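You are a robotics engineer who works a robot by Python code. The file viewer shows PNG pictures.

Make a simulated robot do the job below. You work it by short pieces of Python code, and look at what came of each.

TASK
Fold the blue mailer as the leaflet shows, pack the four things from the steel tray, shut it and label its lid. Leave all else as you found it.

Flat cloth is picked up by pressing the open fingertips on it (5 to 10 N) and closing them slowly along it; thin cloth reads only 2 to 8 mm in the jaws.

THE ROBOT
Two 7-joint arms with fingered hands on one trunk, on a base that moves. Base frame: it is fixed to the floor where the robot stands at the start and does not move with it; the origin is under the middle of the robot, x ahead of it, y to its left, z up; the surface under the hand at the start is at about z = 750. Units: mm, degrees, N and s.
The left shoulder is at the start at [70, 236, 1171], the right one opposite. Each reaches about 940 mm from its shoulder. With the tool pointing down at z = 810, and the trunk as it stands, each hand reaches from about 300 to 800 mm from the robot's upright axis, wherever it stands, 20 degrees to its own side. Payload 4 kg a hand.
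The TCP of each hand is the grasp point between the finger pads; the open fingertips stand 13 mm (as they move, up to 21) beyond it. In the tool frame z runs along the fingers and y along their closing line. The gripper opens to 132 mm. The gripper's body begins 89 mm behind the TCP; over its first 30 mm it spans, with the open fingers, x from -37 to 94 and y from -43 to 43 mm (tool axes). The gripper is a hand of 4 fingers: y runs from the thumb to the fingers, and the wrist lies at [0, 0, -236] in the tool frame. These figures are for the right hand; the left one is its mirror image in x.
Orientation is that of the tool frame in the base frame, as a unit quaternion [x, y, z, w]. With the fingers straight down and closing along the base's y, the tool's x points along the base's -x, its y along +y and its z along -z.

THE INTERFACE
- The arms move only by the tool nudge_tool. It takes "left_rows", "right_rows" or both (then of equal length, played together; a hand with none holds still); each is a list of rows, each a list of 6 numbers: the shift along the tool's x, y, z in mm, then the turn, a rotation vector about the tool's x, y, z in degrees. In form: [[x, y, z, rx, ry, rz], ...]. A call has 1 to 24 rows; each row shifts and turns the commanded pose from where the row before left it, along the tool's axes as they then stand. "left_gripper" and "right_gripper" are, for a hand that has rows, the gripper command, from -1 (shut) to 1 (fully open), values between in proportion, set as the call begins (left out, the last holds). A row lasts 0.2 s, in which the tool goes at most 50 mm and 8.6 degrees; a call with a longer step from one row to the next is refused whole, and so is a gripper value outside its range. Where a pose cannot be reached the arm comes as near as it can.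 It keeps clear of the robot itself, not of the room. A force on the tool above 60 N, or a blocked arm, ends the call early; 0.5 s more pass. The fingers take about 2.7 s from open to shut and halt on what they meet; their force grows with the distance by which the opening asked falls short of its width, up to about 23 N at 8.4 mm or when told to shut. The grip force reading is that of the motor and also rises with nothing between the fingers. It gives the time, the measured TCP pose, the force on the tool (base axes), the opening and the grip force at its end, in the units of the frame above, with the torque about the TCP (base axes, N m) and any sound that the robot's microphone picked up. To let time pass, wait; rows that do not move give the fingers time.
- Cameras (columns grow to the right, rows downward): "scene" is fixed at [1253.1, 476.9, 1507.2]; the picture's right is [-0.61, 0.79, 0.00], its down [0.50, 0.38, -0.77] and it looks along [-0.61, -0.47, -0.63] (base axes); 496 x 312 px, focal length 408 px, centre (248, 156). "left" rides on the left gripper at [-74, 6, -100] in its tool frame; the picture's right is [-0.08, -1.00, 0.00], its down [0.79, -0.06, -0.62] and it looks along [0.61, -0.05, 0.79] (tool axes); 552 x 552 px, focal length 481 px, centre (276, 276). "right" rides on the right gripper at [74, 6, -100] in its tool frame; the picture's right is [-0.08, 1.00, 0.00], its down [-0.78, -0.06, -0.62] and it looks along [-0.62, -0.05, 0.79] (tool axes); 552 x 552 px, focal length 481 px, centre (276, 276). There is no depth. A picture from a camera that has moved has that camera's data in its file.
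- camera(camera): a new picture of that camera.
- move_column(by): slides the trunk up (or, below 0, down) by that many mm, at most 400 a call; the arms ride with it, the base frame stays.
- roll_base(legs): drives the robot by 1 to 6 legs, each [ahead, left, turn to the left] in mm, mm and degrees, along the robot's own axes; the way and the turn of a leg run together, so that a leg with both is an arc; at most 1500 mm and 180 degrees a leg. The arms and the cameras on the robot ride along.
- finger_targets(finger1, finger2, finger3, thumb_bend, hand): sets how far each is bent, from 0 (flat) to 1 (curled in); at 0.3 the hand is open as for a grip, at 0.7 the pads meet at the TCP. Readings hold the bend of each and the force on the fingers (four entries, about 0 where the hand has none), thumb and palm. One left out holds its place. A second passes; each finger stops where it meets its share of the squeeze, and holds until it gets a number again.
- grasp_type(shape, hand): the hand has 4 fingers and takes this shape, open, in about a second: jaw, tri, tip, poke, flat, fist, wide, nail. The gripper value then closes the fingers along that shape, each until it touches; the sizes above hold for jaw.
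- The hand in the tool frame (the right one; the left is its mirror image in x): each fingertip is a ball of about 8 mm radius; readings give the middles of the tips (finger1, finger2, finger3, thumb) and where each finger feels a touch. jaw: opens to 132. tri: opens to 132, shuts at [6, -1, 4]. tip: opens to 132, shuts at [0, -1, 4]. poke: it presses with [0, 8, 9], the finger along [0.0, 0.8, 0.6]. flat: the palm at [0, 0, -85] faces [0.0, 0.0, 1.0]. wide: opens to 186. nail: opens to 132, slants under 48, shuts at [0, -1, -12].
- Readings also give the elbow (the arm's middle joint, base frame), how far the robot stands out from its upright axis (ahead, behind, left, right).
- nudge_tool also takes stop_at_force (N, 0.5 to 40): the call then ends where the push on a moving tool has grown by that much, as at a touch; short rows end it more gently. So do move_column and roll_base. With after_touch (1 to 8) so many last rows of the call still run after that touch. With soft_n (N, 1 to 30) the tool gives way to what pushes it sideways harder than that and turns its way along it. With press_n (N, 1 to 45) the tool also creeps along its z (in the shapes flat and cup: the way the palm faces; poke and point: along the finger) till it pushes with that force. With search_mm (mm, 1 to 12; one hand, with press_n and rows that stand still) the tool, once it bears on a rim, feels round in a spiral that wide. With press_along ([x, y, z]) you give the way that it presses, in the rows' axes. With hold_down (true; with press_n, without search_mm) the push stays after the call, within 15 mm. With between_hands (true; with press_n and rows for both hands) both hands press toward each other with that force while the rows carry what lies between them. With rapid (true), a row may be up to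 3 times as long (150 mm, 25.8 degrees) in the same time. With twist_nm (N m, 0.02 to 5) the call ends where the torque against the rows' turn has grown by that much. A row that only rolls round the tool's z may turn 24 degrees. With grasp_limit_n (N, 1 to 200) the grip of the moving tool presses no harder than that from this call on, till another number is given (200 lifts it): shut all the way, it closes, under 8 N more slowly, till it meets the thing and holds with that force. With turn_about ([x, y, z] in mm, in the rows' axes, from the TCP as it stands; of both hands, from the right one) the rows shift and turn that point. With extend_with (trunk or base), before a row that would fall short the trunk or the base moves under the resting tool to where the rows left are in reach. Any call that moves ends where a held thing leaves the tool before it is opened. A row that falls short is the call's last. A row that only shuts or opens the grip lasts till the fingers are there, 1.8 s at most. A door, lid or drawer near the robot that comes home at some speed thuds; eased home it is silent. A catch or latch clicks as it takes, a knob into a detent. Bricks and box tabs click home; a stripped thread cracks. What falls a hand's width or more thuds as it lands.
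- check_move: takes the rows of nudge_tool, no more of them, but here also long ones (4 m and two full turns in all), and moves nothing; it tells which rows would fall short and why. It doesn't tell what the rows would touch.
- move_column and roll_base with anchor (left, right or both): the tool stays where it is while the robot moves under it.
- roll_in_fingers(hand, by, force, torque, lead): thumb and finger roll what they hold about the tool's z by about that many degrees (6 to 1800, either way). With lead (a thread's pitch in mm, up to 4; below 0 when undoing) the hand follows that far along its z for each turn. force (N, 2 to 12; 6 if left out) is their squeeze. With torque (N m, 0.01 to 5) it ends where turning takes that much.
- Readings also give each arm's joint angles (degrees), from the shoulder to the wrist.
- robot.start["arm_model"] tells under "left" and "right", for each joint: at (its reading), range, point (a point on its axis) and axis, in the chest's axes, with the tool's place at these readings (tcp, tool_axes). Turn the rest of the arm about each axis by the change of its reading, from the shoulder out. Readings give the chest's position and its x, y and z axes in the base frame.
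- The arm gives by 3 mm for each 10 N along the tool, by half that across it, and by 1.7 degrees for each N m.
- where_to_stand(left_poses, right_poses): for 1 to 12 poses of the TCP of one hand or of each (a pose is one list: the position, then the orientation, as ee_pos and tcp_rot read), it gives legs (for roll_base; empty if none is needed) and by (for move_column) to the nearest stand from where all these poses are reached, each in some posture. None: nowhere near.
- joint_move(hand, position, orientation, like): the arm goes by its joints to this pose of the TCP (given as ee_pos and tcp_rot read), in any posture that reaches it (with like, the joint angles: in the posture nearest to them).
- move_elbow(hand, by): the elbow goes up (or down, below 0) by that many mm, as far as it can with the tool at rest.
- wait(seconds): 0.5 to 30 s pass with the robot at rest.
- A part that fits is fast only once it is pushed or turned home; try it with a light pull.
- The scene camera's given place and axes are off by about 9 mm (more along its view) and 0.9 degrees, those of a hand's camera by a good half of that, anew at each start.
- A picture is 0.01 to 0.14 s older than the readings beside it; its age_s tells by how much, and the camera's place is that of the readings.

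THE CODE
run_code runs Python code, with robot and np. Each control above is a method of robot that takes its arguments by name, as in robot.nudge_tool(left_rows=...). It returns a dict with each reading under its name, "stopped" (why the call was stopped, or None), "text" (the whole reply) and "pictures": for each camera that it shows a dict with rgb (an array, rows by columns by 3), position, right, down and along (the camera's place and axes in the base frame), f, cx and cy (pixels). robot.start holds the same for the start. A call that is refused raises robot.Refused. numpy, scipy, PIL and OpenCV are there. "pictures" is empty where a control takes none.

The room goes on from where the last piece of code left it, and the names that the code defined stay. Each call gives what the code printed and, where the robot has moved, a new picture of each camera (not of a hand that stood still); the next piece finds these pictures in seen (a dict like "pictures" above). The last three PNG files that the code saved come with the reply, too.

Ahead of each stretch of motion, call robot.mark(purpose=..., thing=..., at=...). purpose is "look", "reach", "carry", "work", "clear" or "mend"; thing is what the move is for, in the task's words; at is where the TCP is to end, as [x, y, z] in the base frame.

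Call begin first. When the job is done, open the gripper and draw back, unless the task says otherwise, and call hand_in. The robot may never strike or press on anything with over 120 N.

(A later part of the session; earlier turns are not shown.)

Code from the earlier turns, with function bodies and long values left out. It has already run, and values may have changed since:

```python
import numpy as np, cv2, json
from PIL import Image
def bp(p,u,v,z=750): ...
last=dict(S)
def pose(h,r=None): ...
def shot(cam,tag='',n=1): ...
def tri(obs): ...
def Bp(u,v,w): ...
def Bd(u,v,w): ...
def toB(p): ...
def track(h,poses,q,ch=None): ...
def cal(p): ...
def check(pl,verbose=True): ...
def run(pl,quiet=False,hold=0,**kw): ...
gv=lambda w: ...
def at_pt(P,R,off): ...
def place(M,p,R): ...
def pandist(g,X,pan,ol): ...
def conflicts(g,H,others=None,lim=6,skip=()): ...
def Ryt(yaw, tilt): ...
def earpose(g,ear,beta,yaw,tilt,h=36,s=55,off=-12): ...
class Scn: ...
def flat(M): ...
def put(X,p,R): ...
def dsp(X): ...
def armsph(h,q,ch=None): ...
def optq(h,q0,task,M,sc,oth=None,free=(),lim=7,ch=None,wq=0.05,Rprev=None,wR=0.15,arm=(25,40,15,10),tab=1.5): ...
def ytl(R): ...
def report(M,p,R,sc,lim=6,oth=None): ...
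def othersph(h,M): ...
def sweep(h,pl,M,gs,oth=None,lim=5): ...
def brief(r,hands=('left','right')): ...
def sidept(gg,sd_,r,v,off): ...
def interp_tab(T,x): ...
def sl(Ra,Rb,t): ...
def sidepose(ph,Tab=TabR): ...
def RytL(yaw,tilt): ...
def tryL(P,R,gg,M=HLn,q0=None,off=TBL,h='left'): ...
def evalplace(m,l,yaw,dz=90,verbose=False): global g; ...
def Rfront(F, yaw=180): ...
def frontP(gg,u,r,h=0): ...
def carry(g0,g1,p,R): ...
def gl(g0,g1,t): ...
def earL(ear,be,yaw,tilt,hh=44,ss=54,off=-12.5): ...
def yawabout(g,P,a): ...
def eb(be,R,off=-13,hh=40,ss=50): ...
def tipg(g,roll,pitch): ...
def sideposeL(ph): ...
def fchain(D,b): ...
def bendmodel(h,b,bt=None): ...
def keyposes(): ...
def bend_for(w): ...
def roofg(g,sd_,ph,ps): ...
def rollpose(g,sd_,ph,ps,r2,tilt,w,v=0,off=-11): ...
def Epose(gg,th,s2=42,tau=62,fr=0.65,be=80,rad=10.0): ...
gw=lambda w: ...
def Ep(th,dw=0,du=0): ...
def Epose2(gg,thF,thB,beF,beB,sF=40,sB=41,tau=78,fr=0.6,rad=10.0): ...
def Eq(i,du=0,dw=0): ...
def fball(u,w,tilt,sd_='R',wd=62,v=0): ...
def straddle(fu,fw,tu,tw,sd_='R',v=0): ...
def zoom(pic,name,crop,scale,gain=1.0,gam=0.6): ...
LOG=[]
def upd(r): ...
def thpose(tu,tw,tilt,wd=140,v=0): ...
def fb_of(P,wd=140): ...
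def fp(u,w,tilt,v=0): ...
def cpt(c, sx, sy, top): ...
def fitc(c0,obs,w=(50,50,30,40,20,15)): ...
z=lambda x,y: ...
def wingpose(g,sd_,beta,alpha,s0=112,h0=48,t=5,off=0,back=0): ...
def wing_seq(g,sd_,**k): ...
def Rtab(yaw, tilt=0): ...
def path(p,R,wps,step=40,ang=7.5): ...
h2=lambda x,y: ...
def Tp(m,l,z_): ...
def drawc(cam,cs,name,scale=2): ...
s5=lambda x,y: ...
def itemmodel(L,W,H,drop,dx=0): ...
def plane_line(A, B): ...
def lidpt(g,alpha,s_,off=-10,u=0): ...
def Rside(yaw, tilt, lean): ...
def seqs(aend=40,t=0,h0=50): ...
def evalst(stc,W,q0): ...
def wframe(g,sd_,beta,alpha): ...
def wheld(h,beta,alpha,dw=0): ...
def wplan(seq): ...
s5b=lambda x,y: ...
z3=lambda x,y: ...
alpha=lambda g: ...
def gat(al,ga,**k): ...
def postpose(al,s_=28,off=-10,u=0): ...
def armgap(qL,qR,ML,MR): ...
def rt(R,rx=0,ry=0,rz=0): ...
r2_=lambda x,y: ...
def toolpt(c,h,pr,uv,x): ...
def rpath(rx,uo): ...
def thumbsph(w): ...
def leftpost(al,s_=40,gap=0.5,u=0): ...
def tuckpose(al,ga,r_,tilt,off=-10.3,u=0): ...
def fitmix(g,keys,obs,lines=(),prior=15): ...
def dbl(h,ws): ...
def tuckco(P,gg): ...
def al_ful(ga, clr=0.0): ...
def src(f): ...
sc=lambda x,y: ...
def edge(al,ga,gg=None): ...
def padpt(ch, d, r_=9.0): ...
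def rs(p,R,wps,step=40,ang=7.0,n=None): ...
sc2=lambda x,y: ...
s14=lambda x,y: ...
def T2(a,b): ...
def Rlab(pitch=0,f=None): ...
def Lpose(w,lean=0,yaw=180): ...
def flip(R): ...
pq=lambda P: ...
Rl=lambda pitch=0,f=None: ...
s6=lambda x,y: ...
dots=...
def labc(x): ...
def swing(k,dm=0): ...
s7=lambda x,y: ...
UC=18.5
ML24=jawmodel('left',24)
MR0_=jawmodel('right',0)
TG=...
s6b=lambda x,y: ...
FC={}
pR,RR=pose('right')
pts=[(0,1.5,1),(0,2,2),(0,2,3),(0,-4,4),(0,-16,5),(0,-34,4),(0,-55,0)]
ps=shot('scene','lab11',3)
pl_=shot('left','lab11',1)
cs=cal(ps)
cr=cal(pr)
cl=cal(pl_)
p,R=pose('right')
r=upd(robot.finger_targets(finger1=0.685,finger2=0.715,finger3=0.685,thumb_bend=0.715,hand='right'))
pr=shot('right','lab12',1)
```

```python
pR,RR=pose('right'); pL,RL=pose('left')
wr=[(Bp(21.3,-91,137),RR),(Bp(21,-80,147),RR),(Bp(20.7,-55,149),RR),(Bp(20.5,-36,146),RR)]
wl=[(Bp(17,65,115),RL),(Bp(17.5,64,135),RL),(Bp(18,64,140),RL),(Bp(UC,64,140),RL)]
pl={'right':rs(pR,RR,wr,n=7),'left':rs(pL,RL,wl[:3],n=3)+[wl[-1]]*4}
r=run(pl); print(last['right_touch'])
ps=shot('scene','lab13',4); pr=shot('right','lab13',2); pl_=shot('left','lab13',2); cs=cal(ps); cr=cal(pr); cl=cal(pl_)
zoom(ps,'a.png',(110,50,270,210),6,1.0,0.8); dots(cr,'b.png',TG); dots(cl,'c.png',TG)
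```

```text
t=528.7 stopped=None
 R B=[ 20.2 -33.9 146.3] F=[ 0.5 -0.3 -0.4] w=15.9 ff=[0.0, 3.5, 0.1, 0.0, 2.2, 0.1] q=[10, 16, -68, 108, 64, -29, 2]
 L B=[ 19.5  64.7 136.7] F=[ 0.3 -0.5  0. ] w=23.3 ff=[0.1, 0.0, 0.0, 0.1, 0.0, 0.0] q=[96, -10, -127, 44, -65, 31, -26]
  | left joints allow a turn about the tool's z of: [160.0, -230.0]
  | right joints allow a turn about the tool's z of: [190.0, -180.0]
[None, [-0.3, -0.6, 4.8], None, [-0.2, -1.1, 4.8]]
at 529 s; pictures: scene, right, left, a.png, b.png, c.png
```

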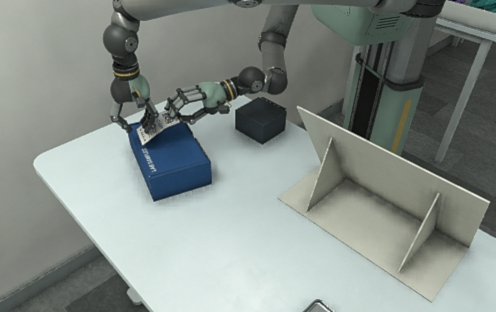

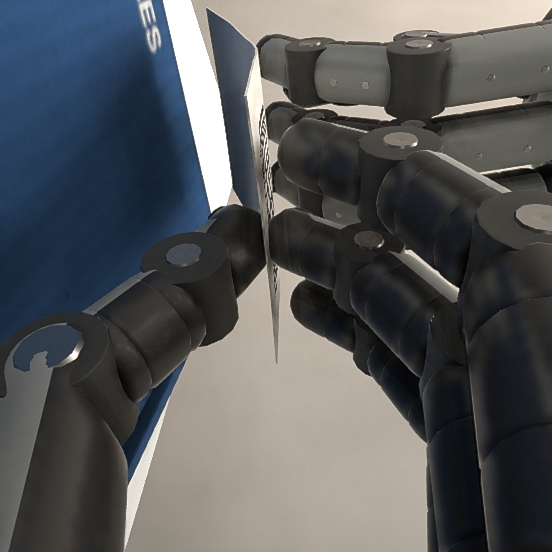

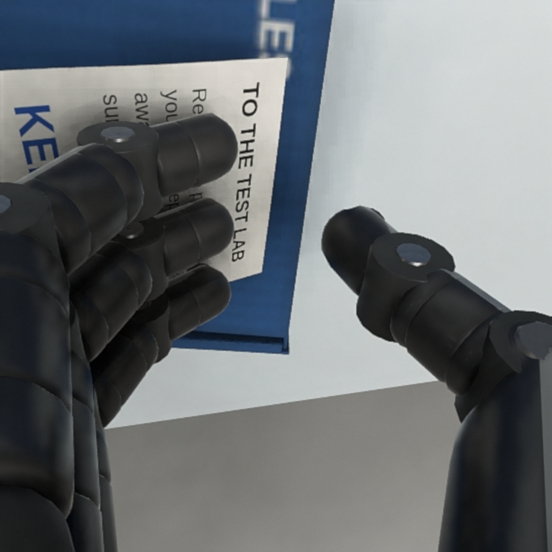

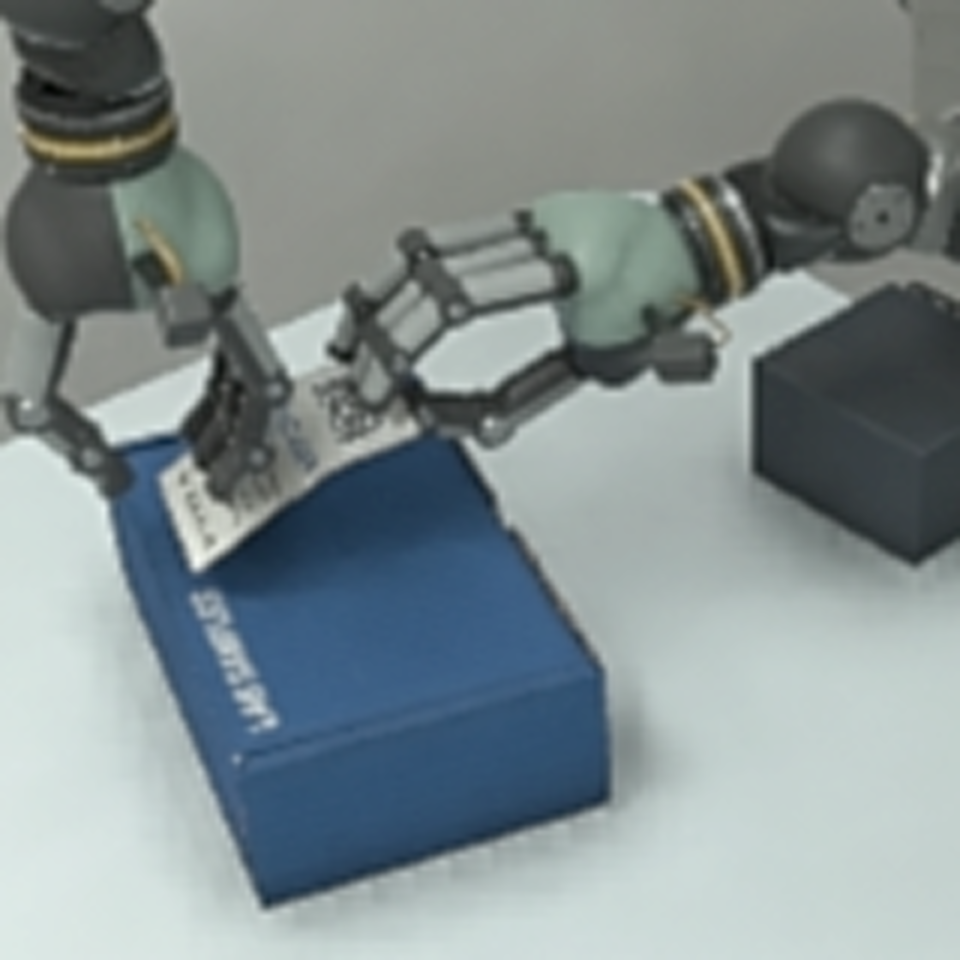

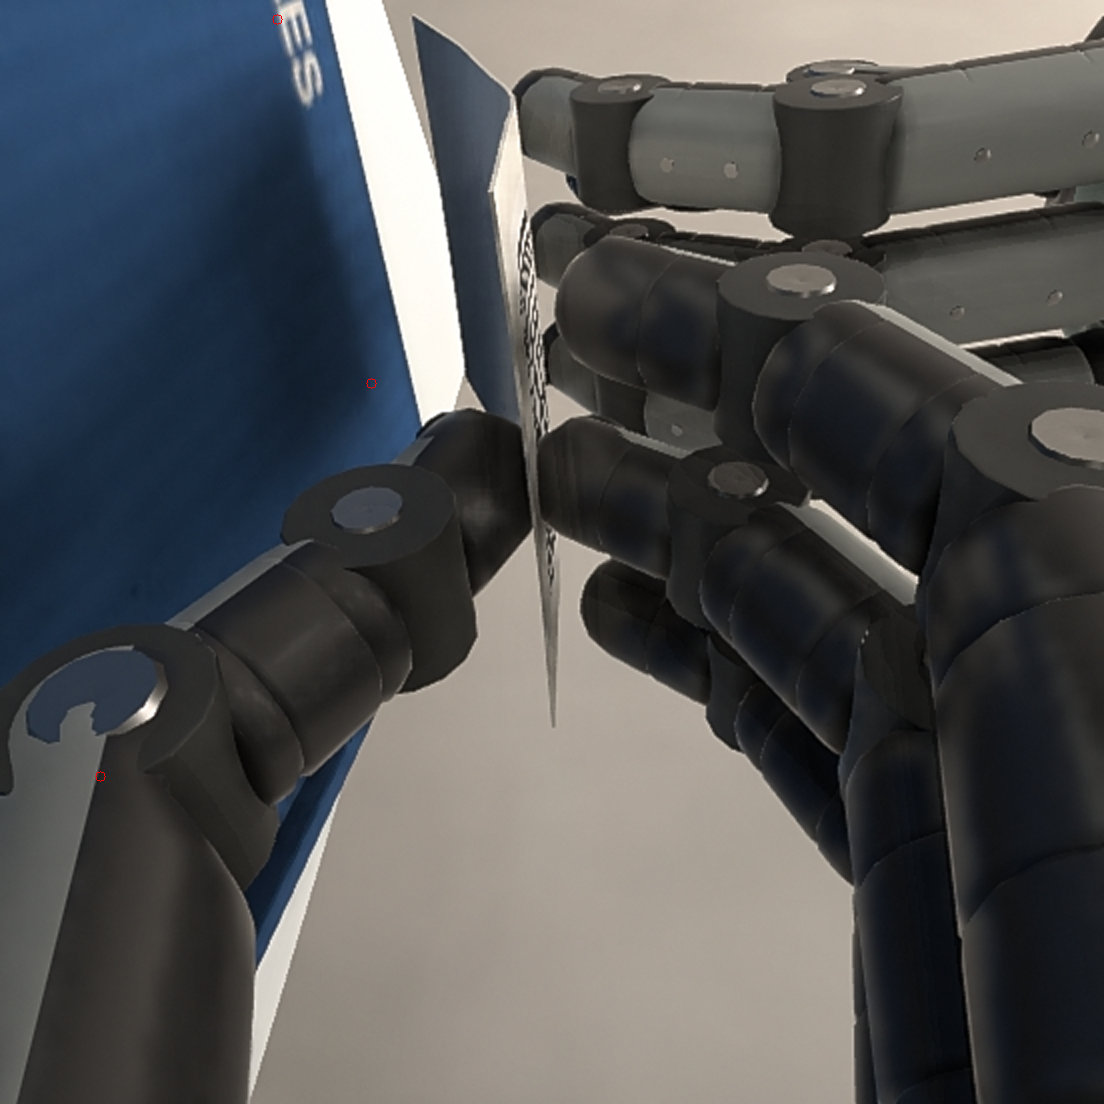

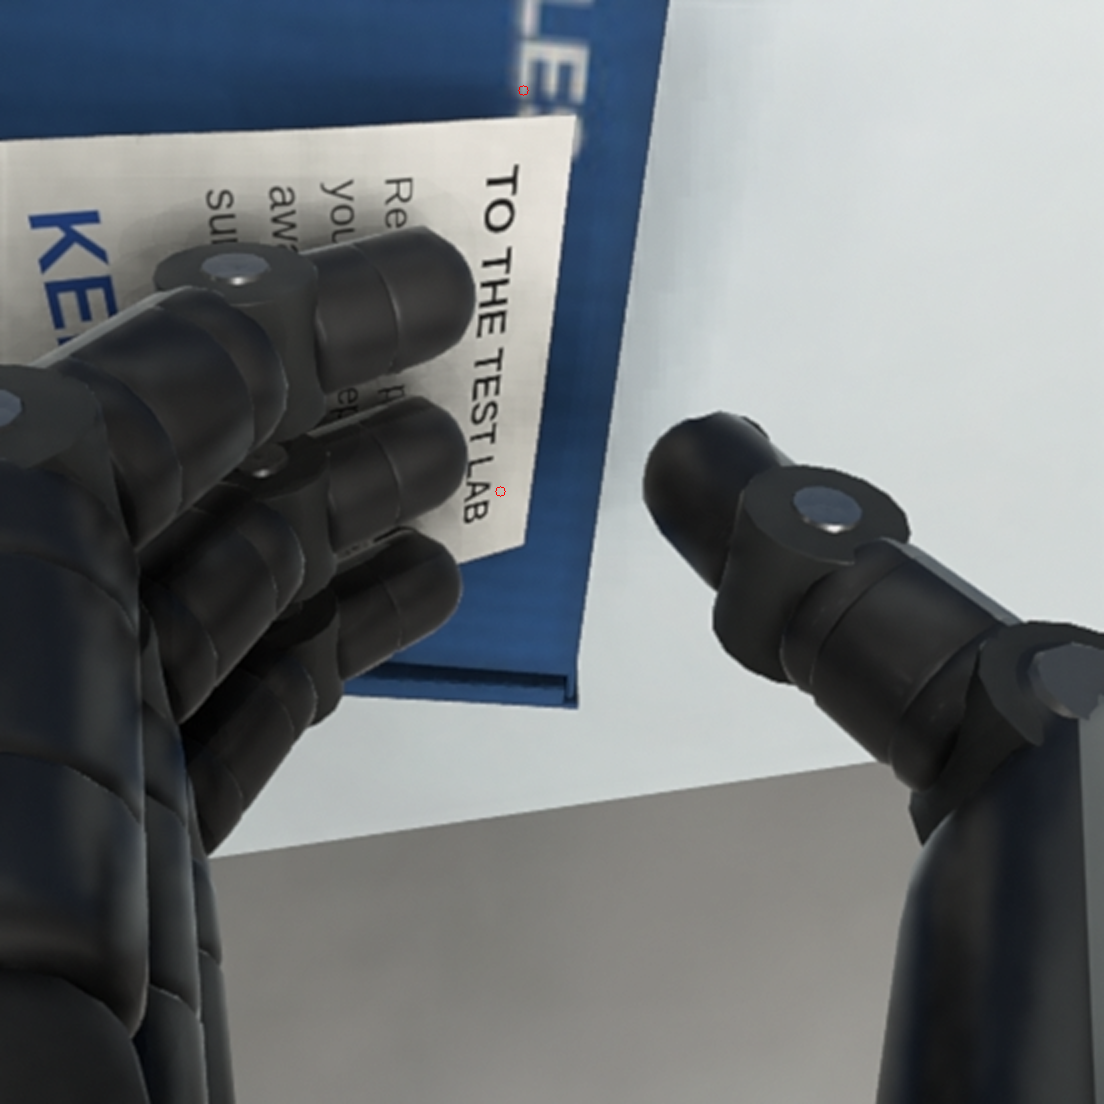

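```python
for nm,ob_ in (('FL',[(cl,*h2(575,115)),(cr,*h2(413,15)),(cs,*s6b(198,573))]),('FR',[(cl,*h2(524,545)),(cr,*h2(466,376)),(cs,*s6b(156,479))])):
    X,e=tri(ob_); FC[nm]=X; print(nm,toB(X).round(1),e)
p,R=pose('right'); mid=(FC['FL']+FC['FR'])/2; pin=p+R@[0,-0.8,4.8]; print('pinch',toB(pin).round(1),'chord',np.linalg.norm(mid-pin).round(1))
d=toB(FC['FR'])-toB(FC['FL']); print('yaw',np.degrees(np.arctan2(d[1],d[0])).round(1))
print('hinge',toB(bp(cl,*h2(669,2),751.7+77)).round(1),toB(bp(cl,*h2(578,660),751.7+77)).round(1))
```

```text
FL [-19.5  64.2 100.4] [[2.1, 12.3], [-1.1, -6.9], [0.6, 0.2]]
FR [57.3 62.7 98.2] [[3.5, 8.3], [0.1, -2.0], [1.0, 0.7]]
pinch [ 20.2 -29.4 144.4] chord 103.2
yaw -1.1
hinge [-33.4  76.7  77. ] [103.6  76.6  77. ]
at 529 s; pictures: none, as the robot has not moved
```

```python
pR,RR=pose('right'); pL,RL=pose('left'); RL=Ryt(180,0)
pl={'right':rs(pR,RR,[(Bp(20,-39.5,135),RR),(Bp(20,-38.3,123.5),RR)],n=5),'left':rs(pL,RL,[(Bp(UC,56,128),RL),(Bp(UC,50,109),RL)],n=5)}
pl['right']+=[pl['right'][-1]]*2; pl['left']+=[(Bp(UC,49.5,103),RL),(Bp(UC,49,97),RL)]
QL,_,_=track('left',pl['left'],np.array(last['left_joint angles'])); QR,_,_=track('right',pl['right'],np.array(last['right_joint angles']))
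print('gap',[round(armgap(a,b,ML24,MR0_)) for a,b in zip(QL,QR)])
if check(pl):
    robot.mark(purpose='carry',thing='label',at=pl['right'][-1][0].round().tolist())
    r=run(pl)
    ps=shot('scene','lab14',3); pr=shot('right','lab14',1); pl_=shot('left','lab14',1); cs=cal(ps); cr=cal(pr); cl=cal(pl_)
    zoom(ps,'a.png',(110,50,270,210),6,1.0,0.8); dots(cr,'b.png',TG); dots(cl,'c.png',TG)
```

```text
gap [37, 35, 33, 30, 28, 25, 23]
n 7 | every row is in reach
   right err 0.0 q [  4.  14. -62. 106.  58. -25.   3.] clear wall/stand/disp/table [291. 191.  27. 102.]
   left err 0.0 q [  92.  -10. -126.   45.  -64.   27.  -25.] clear wall/stand/disp/table [377. 171. 272. 149.]
t=530.6 stopped=None
 R B=[ 20.1 -36.  121.8] F=[0.3 0.1 1.1] w=15.9 ff=[0.0, 3.0, 0.0, 0.1, 2.4, 0.0] q=[9, 16, -68, 105, 63, -27, 5]
 L B=[18.2 50.3 96.4] F=[ 1.7 -0.   0.1] w=23.3 ff=[0.0, 0.1, 0.2, 0.0, 0.0, 0.1] q=[92, -10, -127, 45, -63, 27, -24]
  | left joints allow a turn about the tool's z of: [160.0, -220.0]
  | right joints allow a turn about the tool's z of: [180.0, -180.0]
at 531 s; pictures: scene, right, left, a.png, b.png, c.png
```

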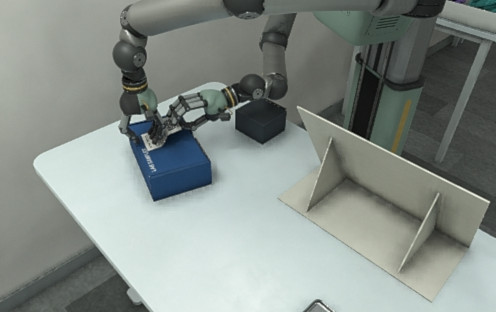

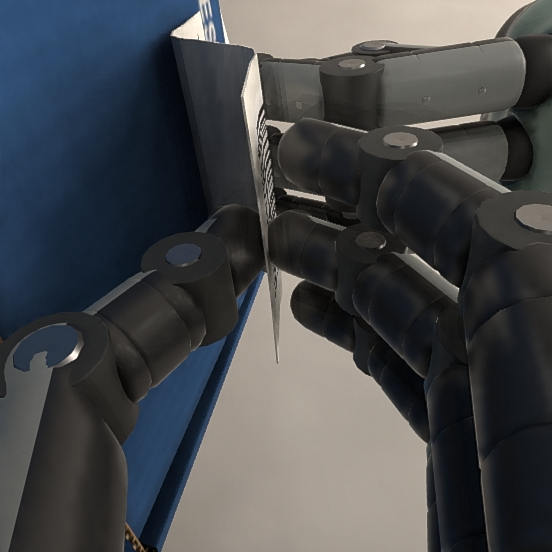

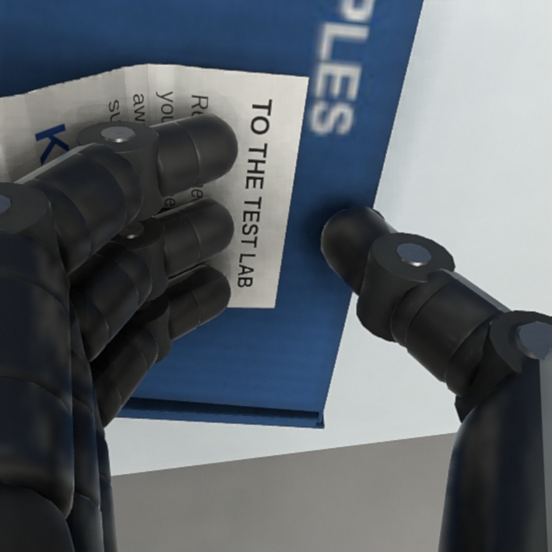

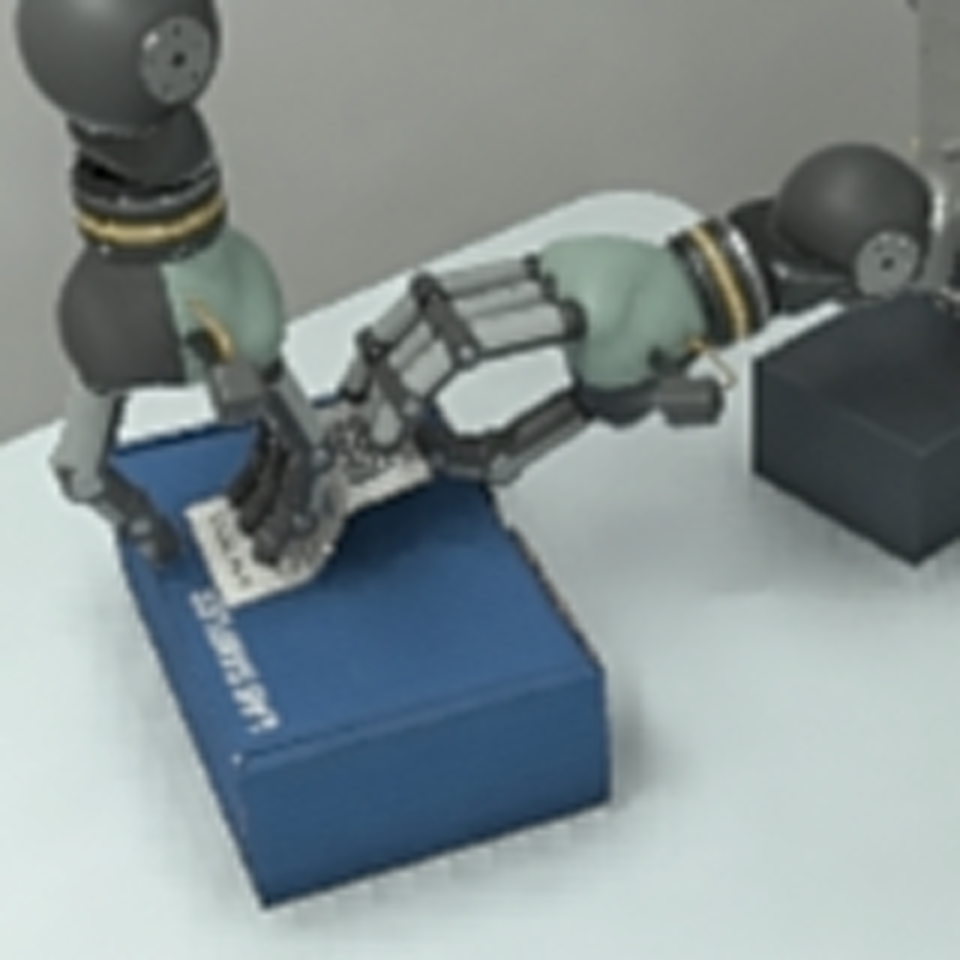

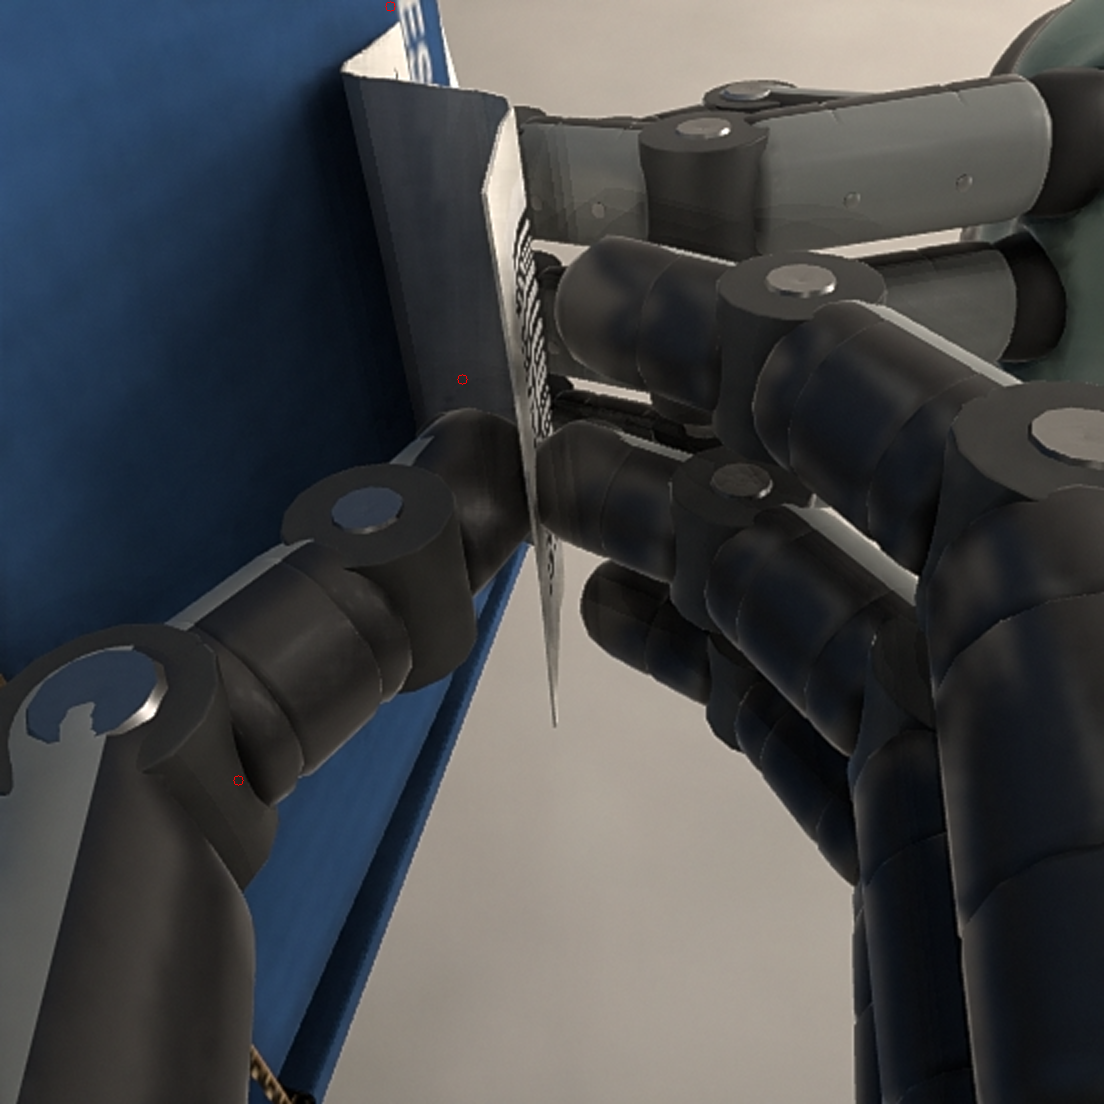

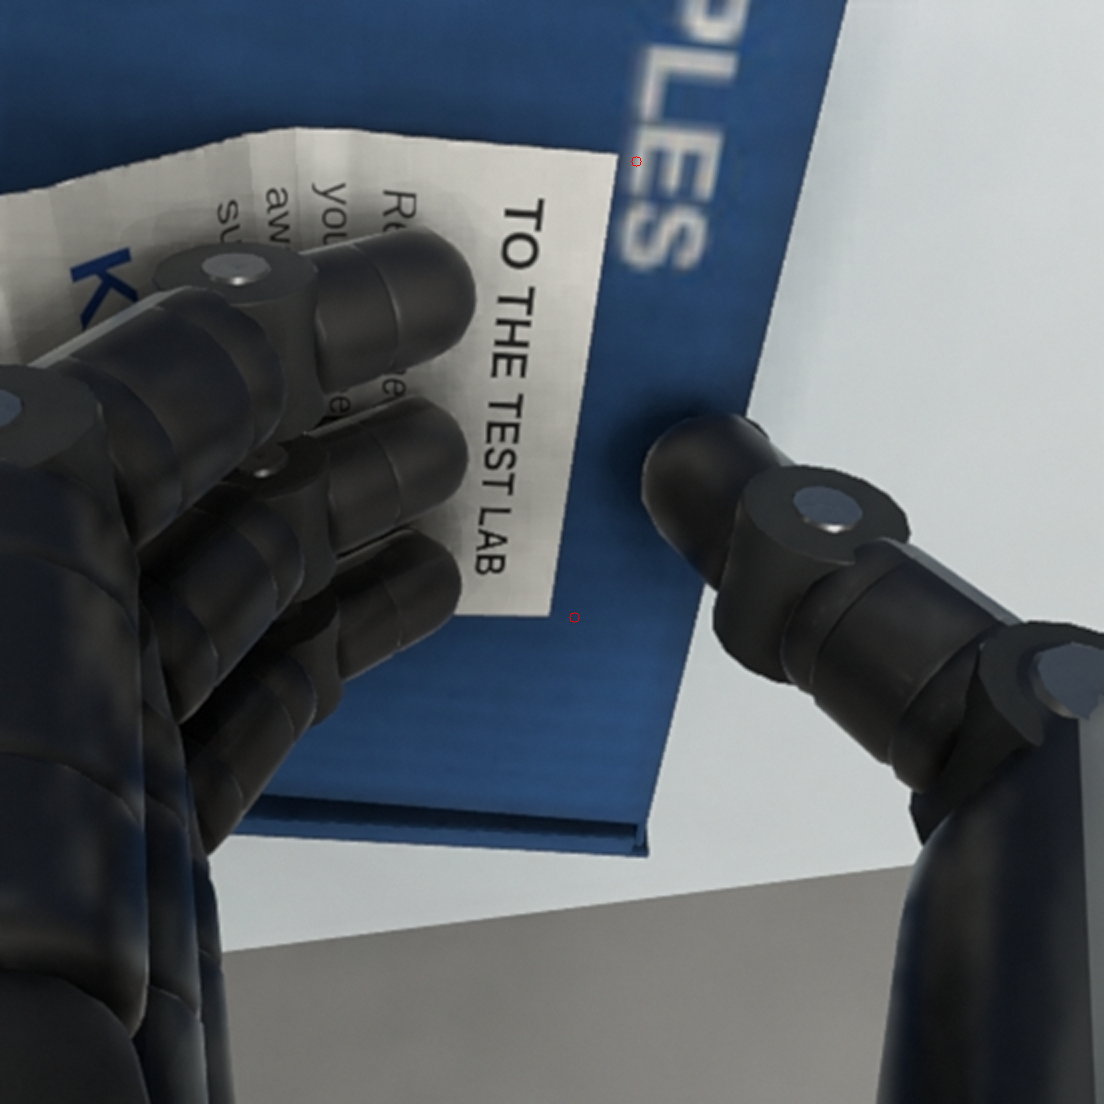

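```python
robot.mark(purpose='work',thing='label (press it on the lid)',at=Bp(UC,49,92).round().tolist())
pL,RL=pose('left'); NL_=np.array([0,19,15.])
tgt=at_pt(pL+RL@NL_+Bd(0,-1,-2),Ryt(180,-4),NL_)
r=run({'left':[tgt]},hold=4,press_n=16,hold_down=True)
pL,RL=pose('left'); print([toB(pL+RL@x).round(1) if x else None for x in (last['left_touch'] or [])])
pR,RR=pose('right')
robot.mark(purpose='clear',thing='label',at=(pR+Bd(0,-55,0)).round().tolist())
r=upd(robot.finger_targets(finger1=0.58,finger2=0.58,finger3=0.58,hand='right')); brief(r); print(last['right_touch'],r['right_fingertips'])
ps=shot('scene','lab15',3); pr=shot('right','lab15',1); pl_=shot('left','lab15',1); cs=cal(ps); cr=cal(pr); cl=cal(pl_)
zoom(ps,'a.png',(110,50,270,210),6,1.0,0.8); dots(cr,'b.png',TG); dots(cl,'c.png',TG)
```

```text
t=532.1 stopped=None
 L B=[18.5 47.2 93.9] F=[-0.7 -1.4 16.9] w=23.8 ff=[7.0, 5.7, 4.9, 0.1, 0.0, 0.0] q=[93, -7, -124, 53, -62, 19, -20]
  | left_mean force: [-1.57, 1.67, 15.18]
  | right_mean force: [-0.01, -0.82, -0.92]
  | left joints allow a turn about the tool's z of: [170.0, -220.0]
[array([-3.7, 30.6, 78.7]), array([18.9, 30.8, 78.3]), array([41.2, 30.4, 78.7]), None]
t=533.8 stopped=None
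 L B=[18.5 47.7 94.4] F=[-1.1  1.8 15.9] w=23.5 ff=[4.7, 4.6, 6.7, 0.0, 0.0, 0.0] q=[93, -6, -124, 54, -62, 18, -20]
 R B=[ 19.6 -37.  122.6] F=[ 0.4  0.2 -0.1] w=29.5 ff=[0.0, 0.0, 0.0, 0.0, 0.8, 0.0] q=[9, 16, -68, 104, 63, -27, 5]
  | left_mean force: [0.77, 0.46, 15.97]
  | right_mean force: [-0.12, -0.32, -0.15]
[None, None, None, [-0.5, 0.9, 6.6]] [[23.9, 28.8, 5.7], [-0.2, 29.2, 5.1], [-22.8, 28.8, 5.1], [0.2, -9.0, 5.5]]
at 534 s; pictures: scene, right, left, a.png, b.png, c.png
```

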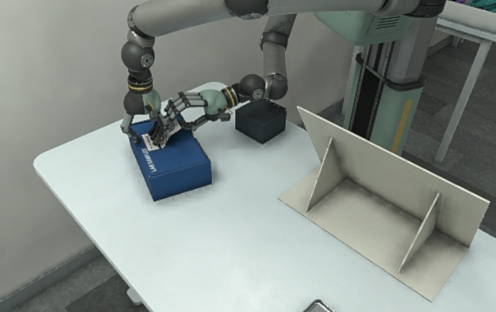

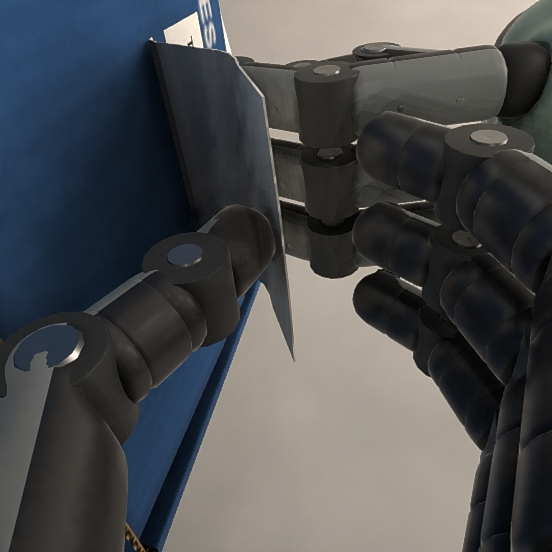

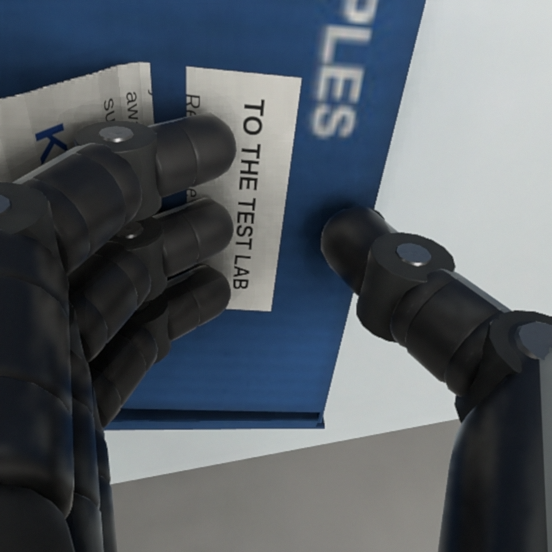

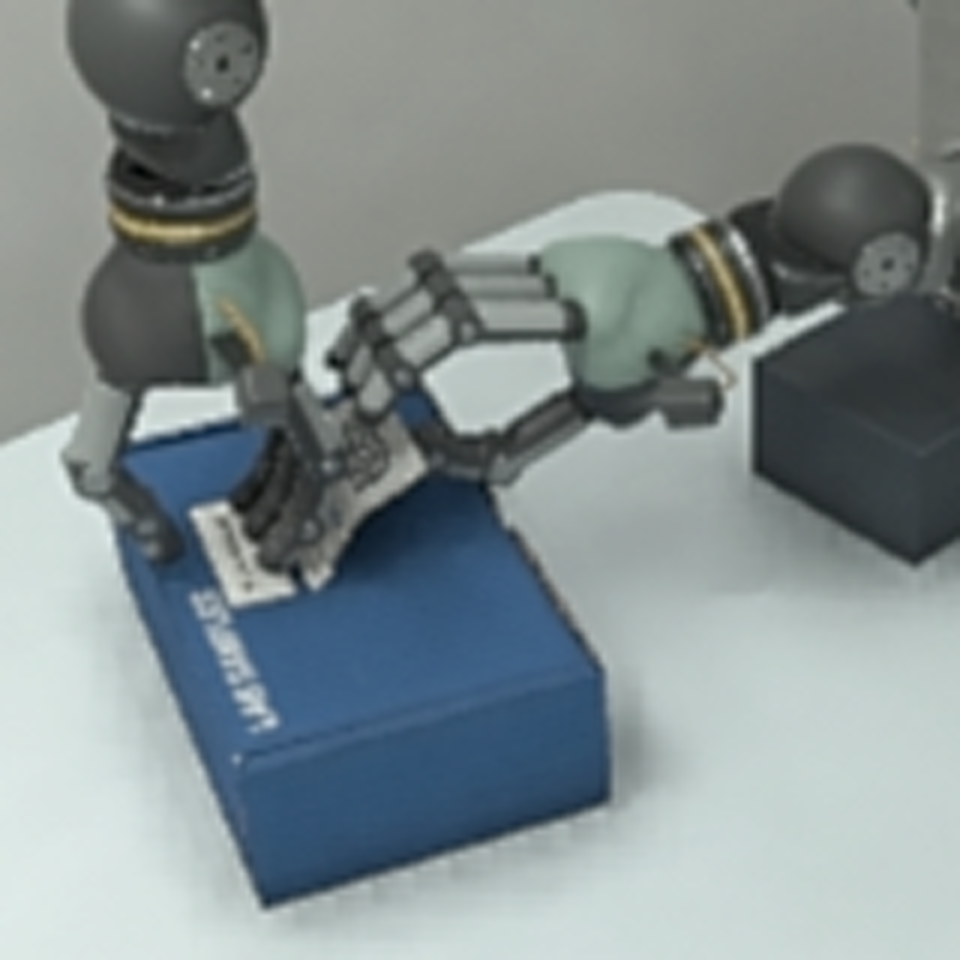

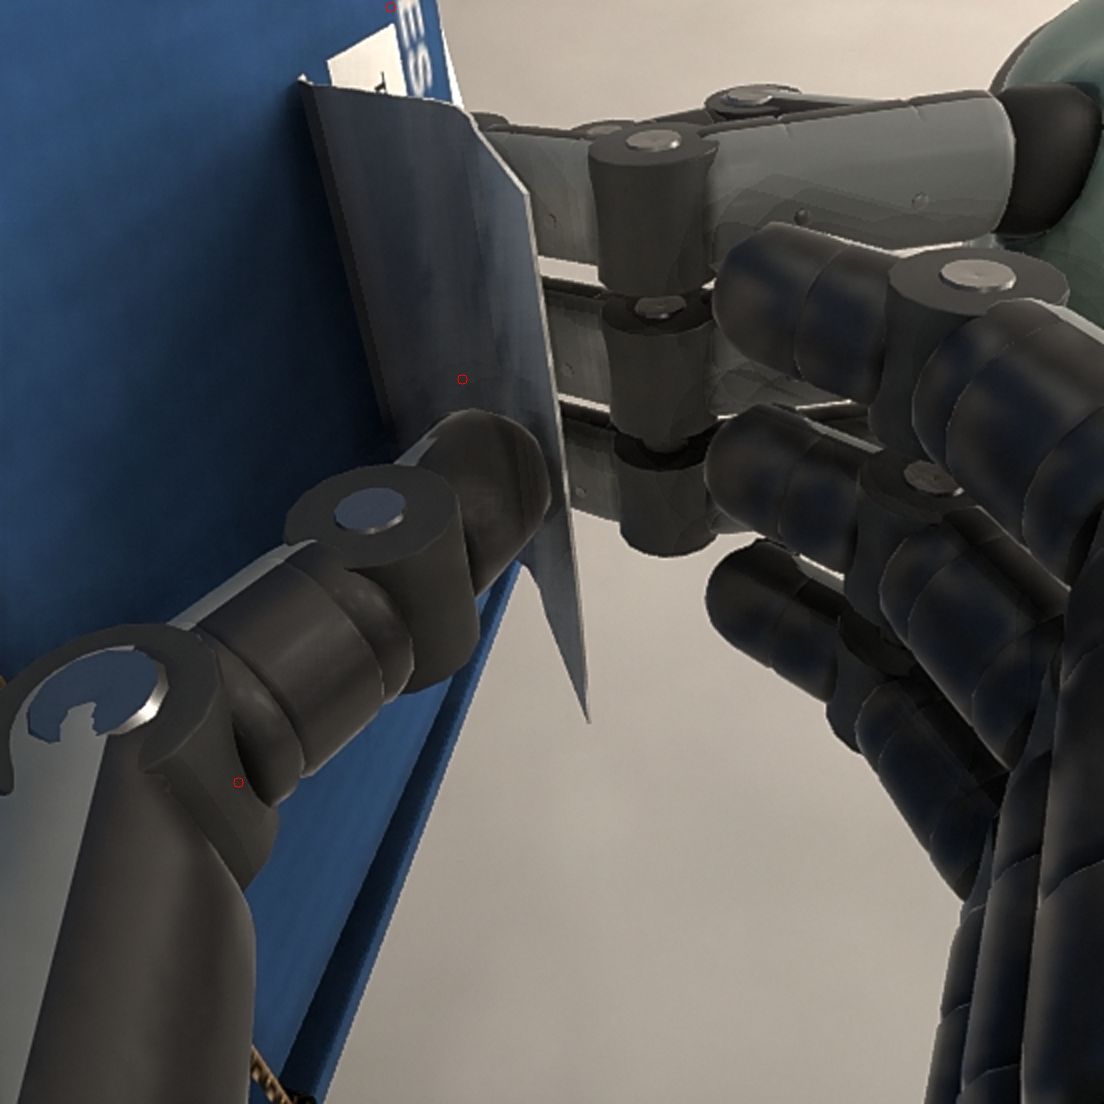

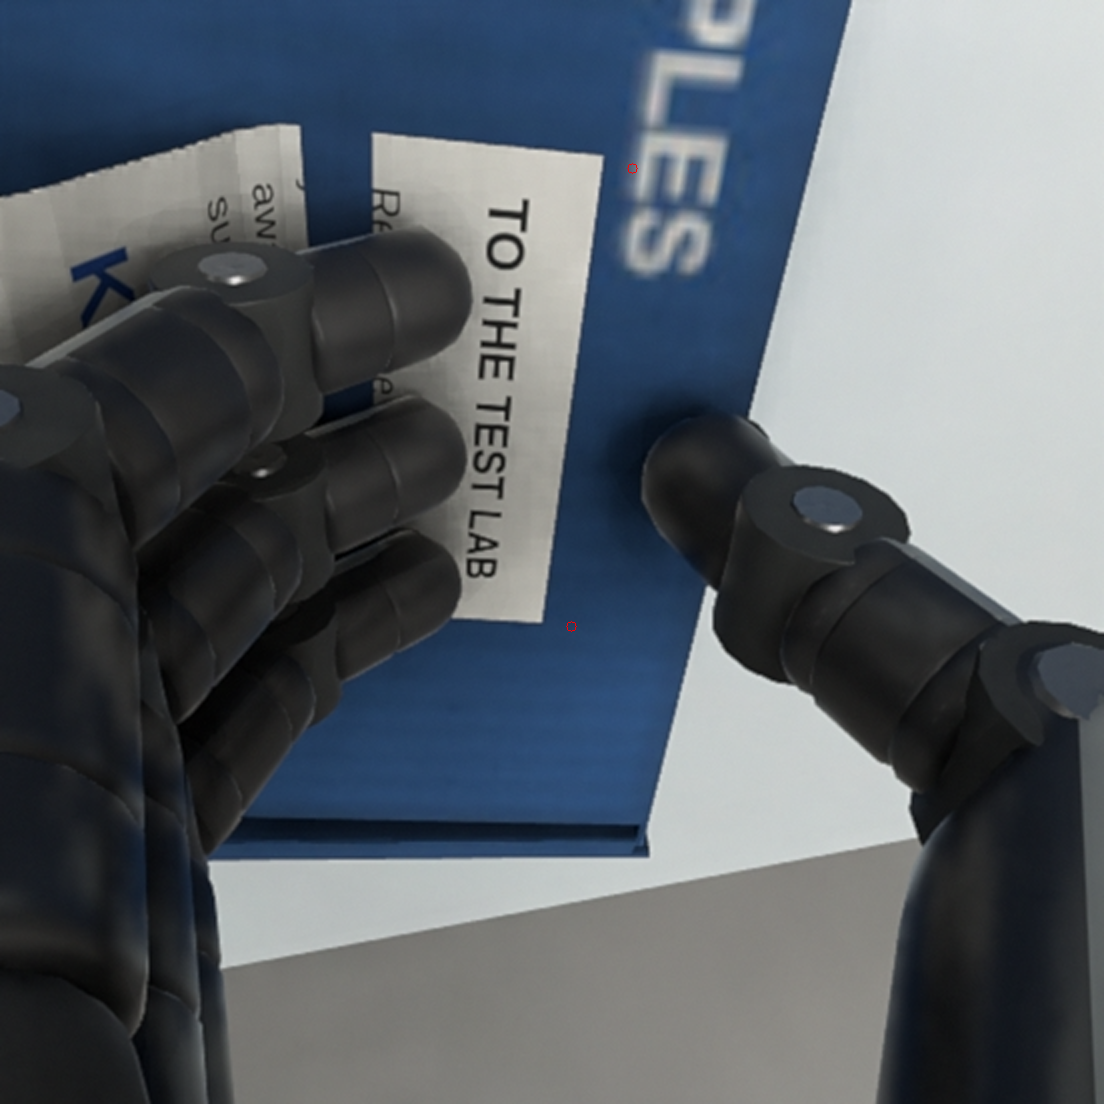

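```python
pR,RR=pose('right')
pts=[(0,-4,0),(0,-8,-0.5),(0,-12,-1),(0,-16,-1.5),(0,-20,-2)]
r=run({'right':[(pR+Bd(*d_),RR) for d_ in pts]},hold=2,stop_at_force=4); brief(r,('left',)); print(last['right_touch'],r['right_fingertips'])
ps=shot('scene','lab16',3); pr=shot('right','lab16',1); pl_=shot('left','lab16',1); cs=cal(ps); cr=cal(pr); cl=cal(pl_)
zoom(ps,'a.png',(110,50,270,210),6,1.0,0.8); dots(cr,'b.png',TG); dots(cl,'c.png',TG)
```

```text
t=535.1 stopped=stopped in row 4 (right hand): the force on the tool changed by as much as was asked; the commanded pose now lies on the row's line, as far along as the tool got
 R B=[ 19.3 -45.8 121.7] F=[ 0.8  0.7 -1.2] w=31.1 ff=[0.1, 0.1, 0.1, 0.1, 0.3, 0.0] q=[8, 16, -68, 106, 64, -26, 4]
  | right joints allow a turn about the tool's z of: [180.0, -180.0]
  | stopped in row 4 (right hand): the force on the tool changed by as much as was asked; the commanded pose now lies on the row's line, as far along as the tool got
t=535.1 stopped=stopped in row 4 (right hand): the force on the tool changed by as much as was asked; the commanded pose now lies on the row's line, as far along as the tool got
 L B=[18.5 47.7 94.4] F=[ 0.1  0.6 15.2] w=23.4 ff=[5.5, 5.6, 4.4, 0.1, 0.0, 0.0] q=[93, -6, -124, 54, -62, 18, -20]
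  | right joints allow a turn about the tool's z of: [180.0, -180.0]
  | stopped in row 4 (right hand): the force on the tool changed by as much as was asked; the commanded pose now lies on the row's line, as far along as the tool got
[None, None, None, [-0.7, -1.3, 10.4]] [[23.9, 28.8, 5.7], [-0.2, 29.2, 5.1], [-22.8, 28.8, 5.1], [-0.9, -10.0, 6.5]]
at 535 s; pictures: scene, right, a.png, b.png, c.png
```

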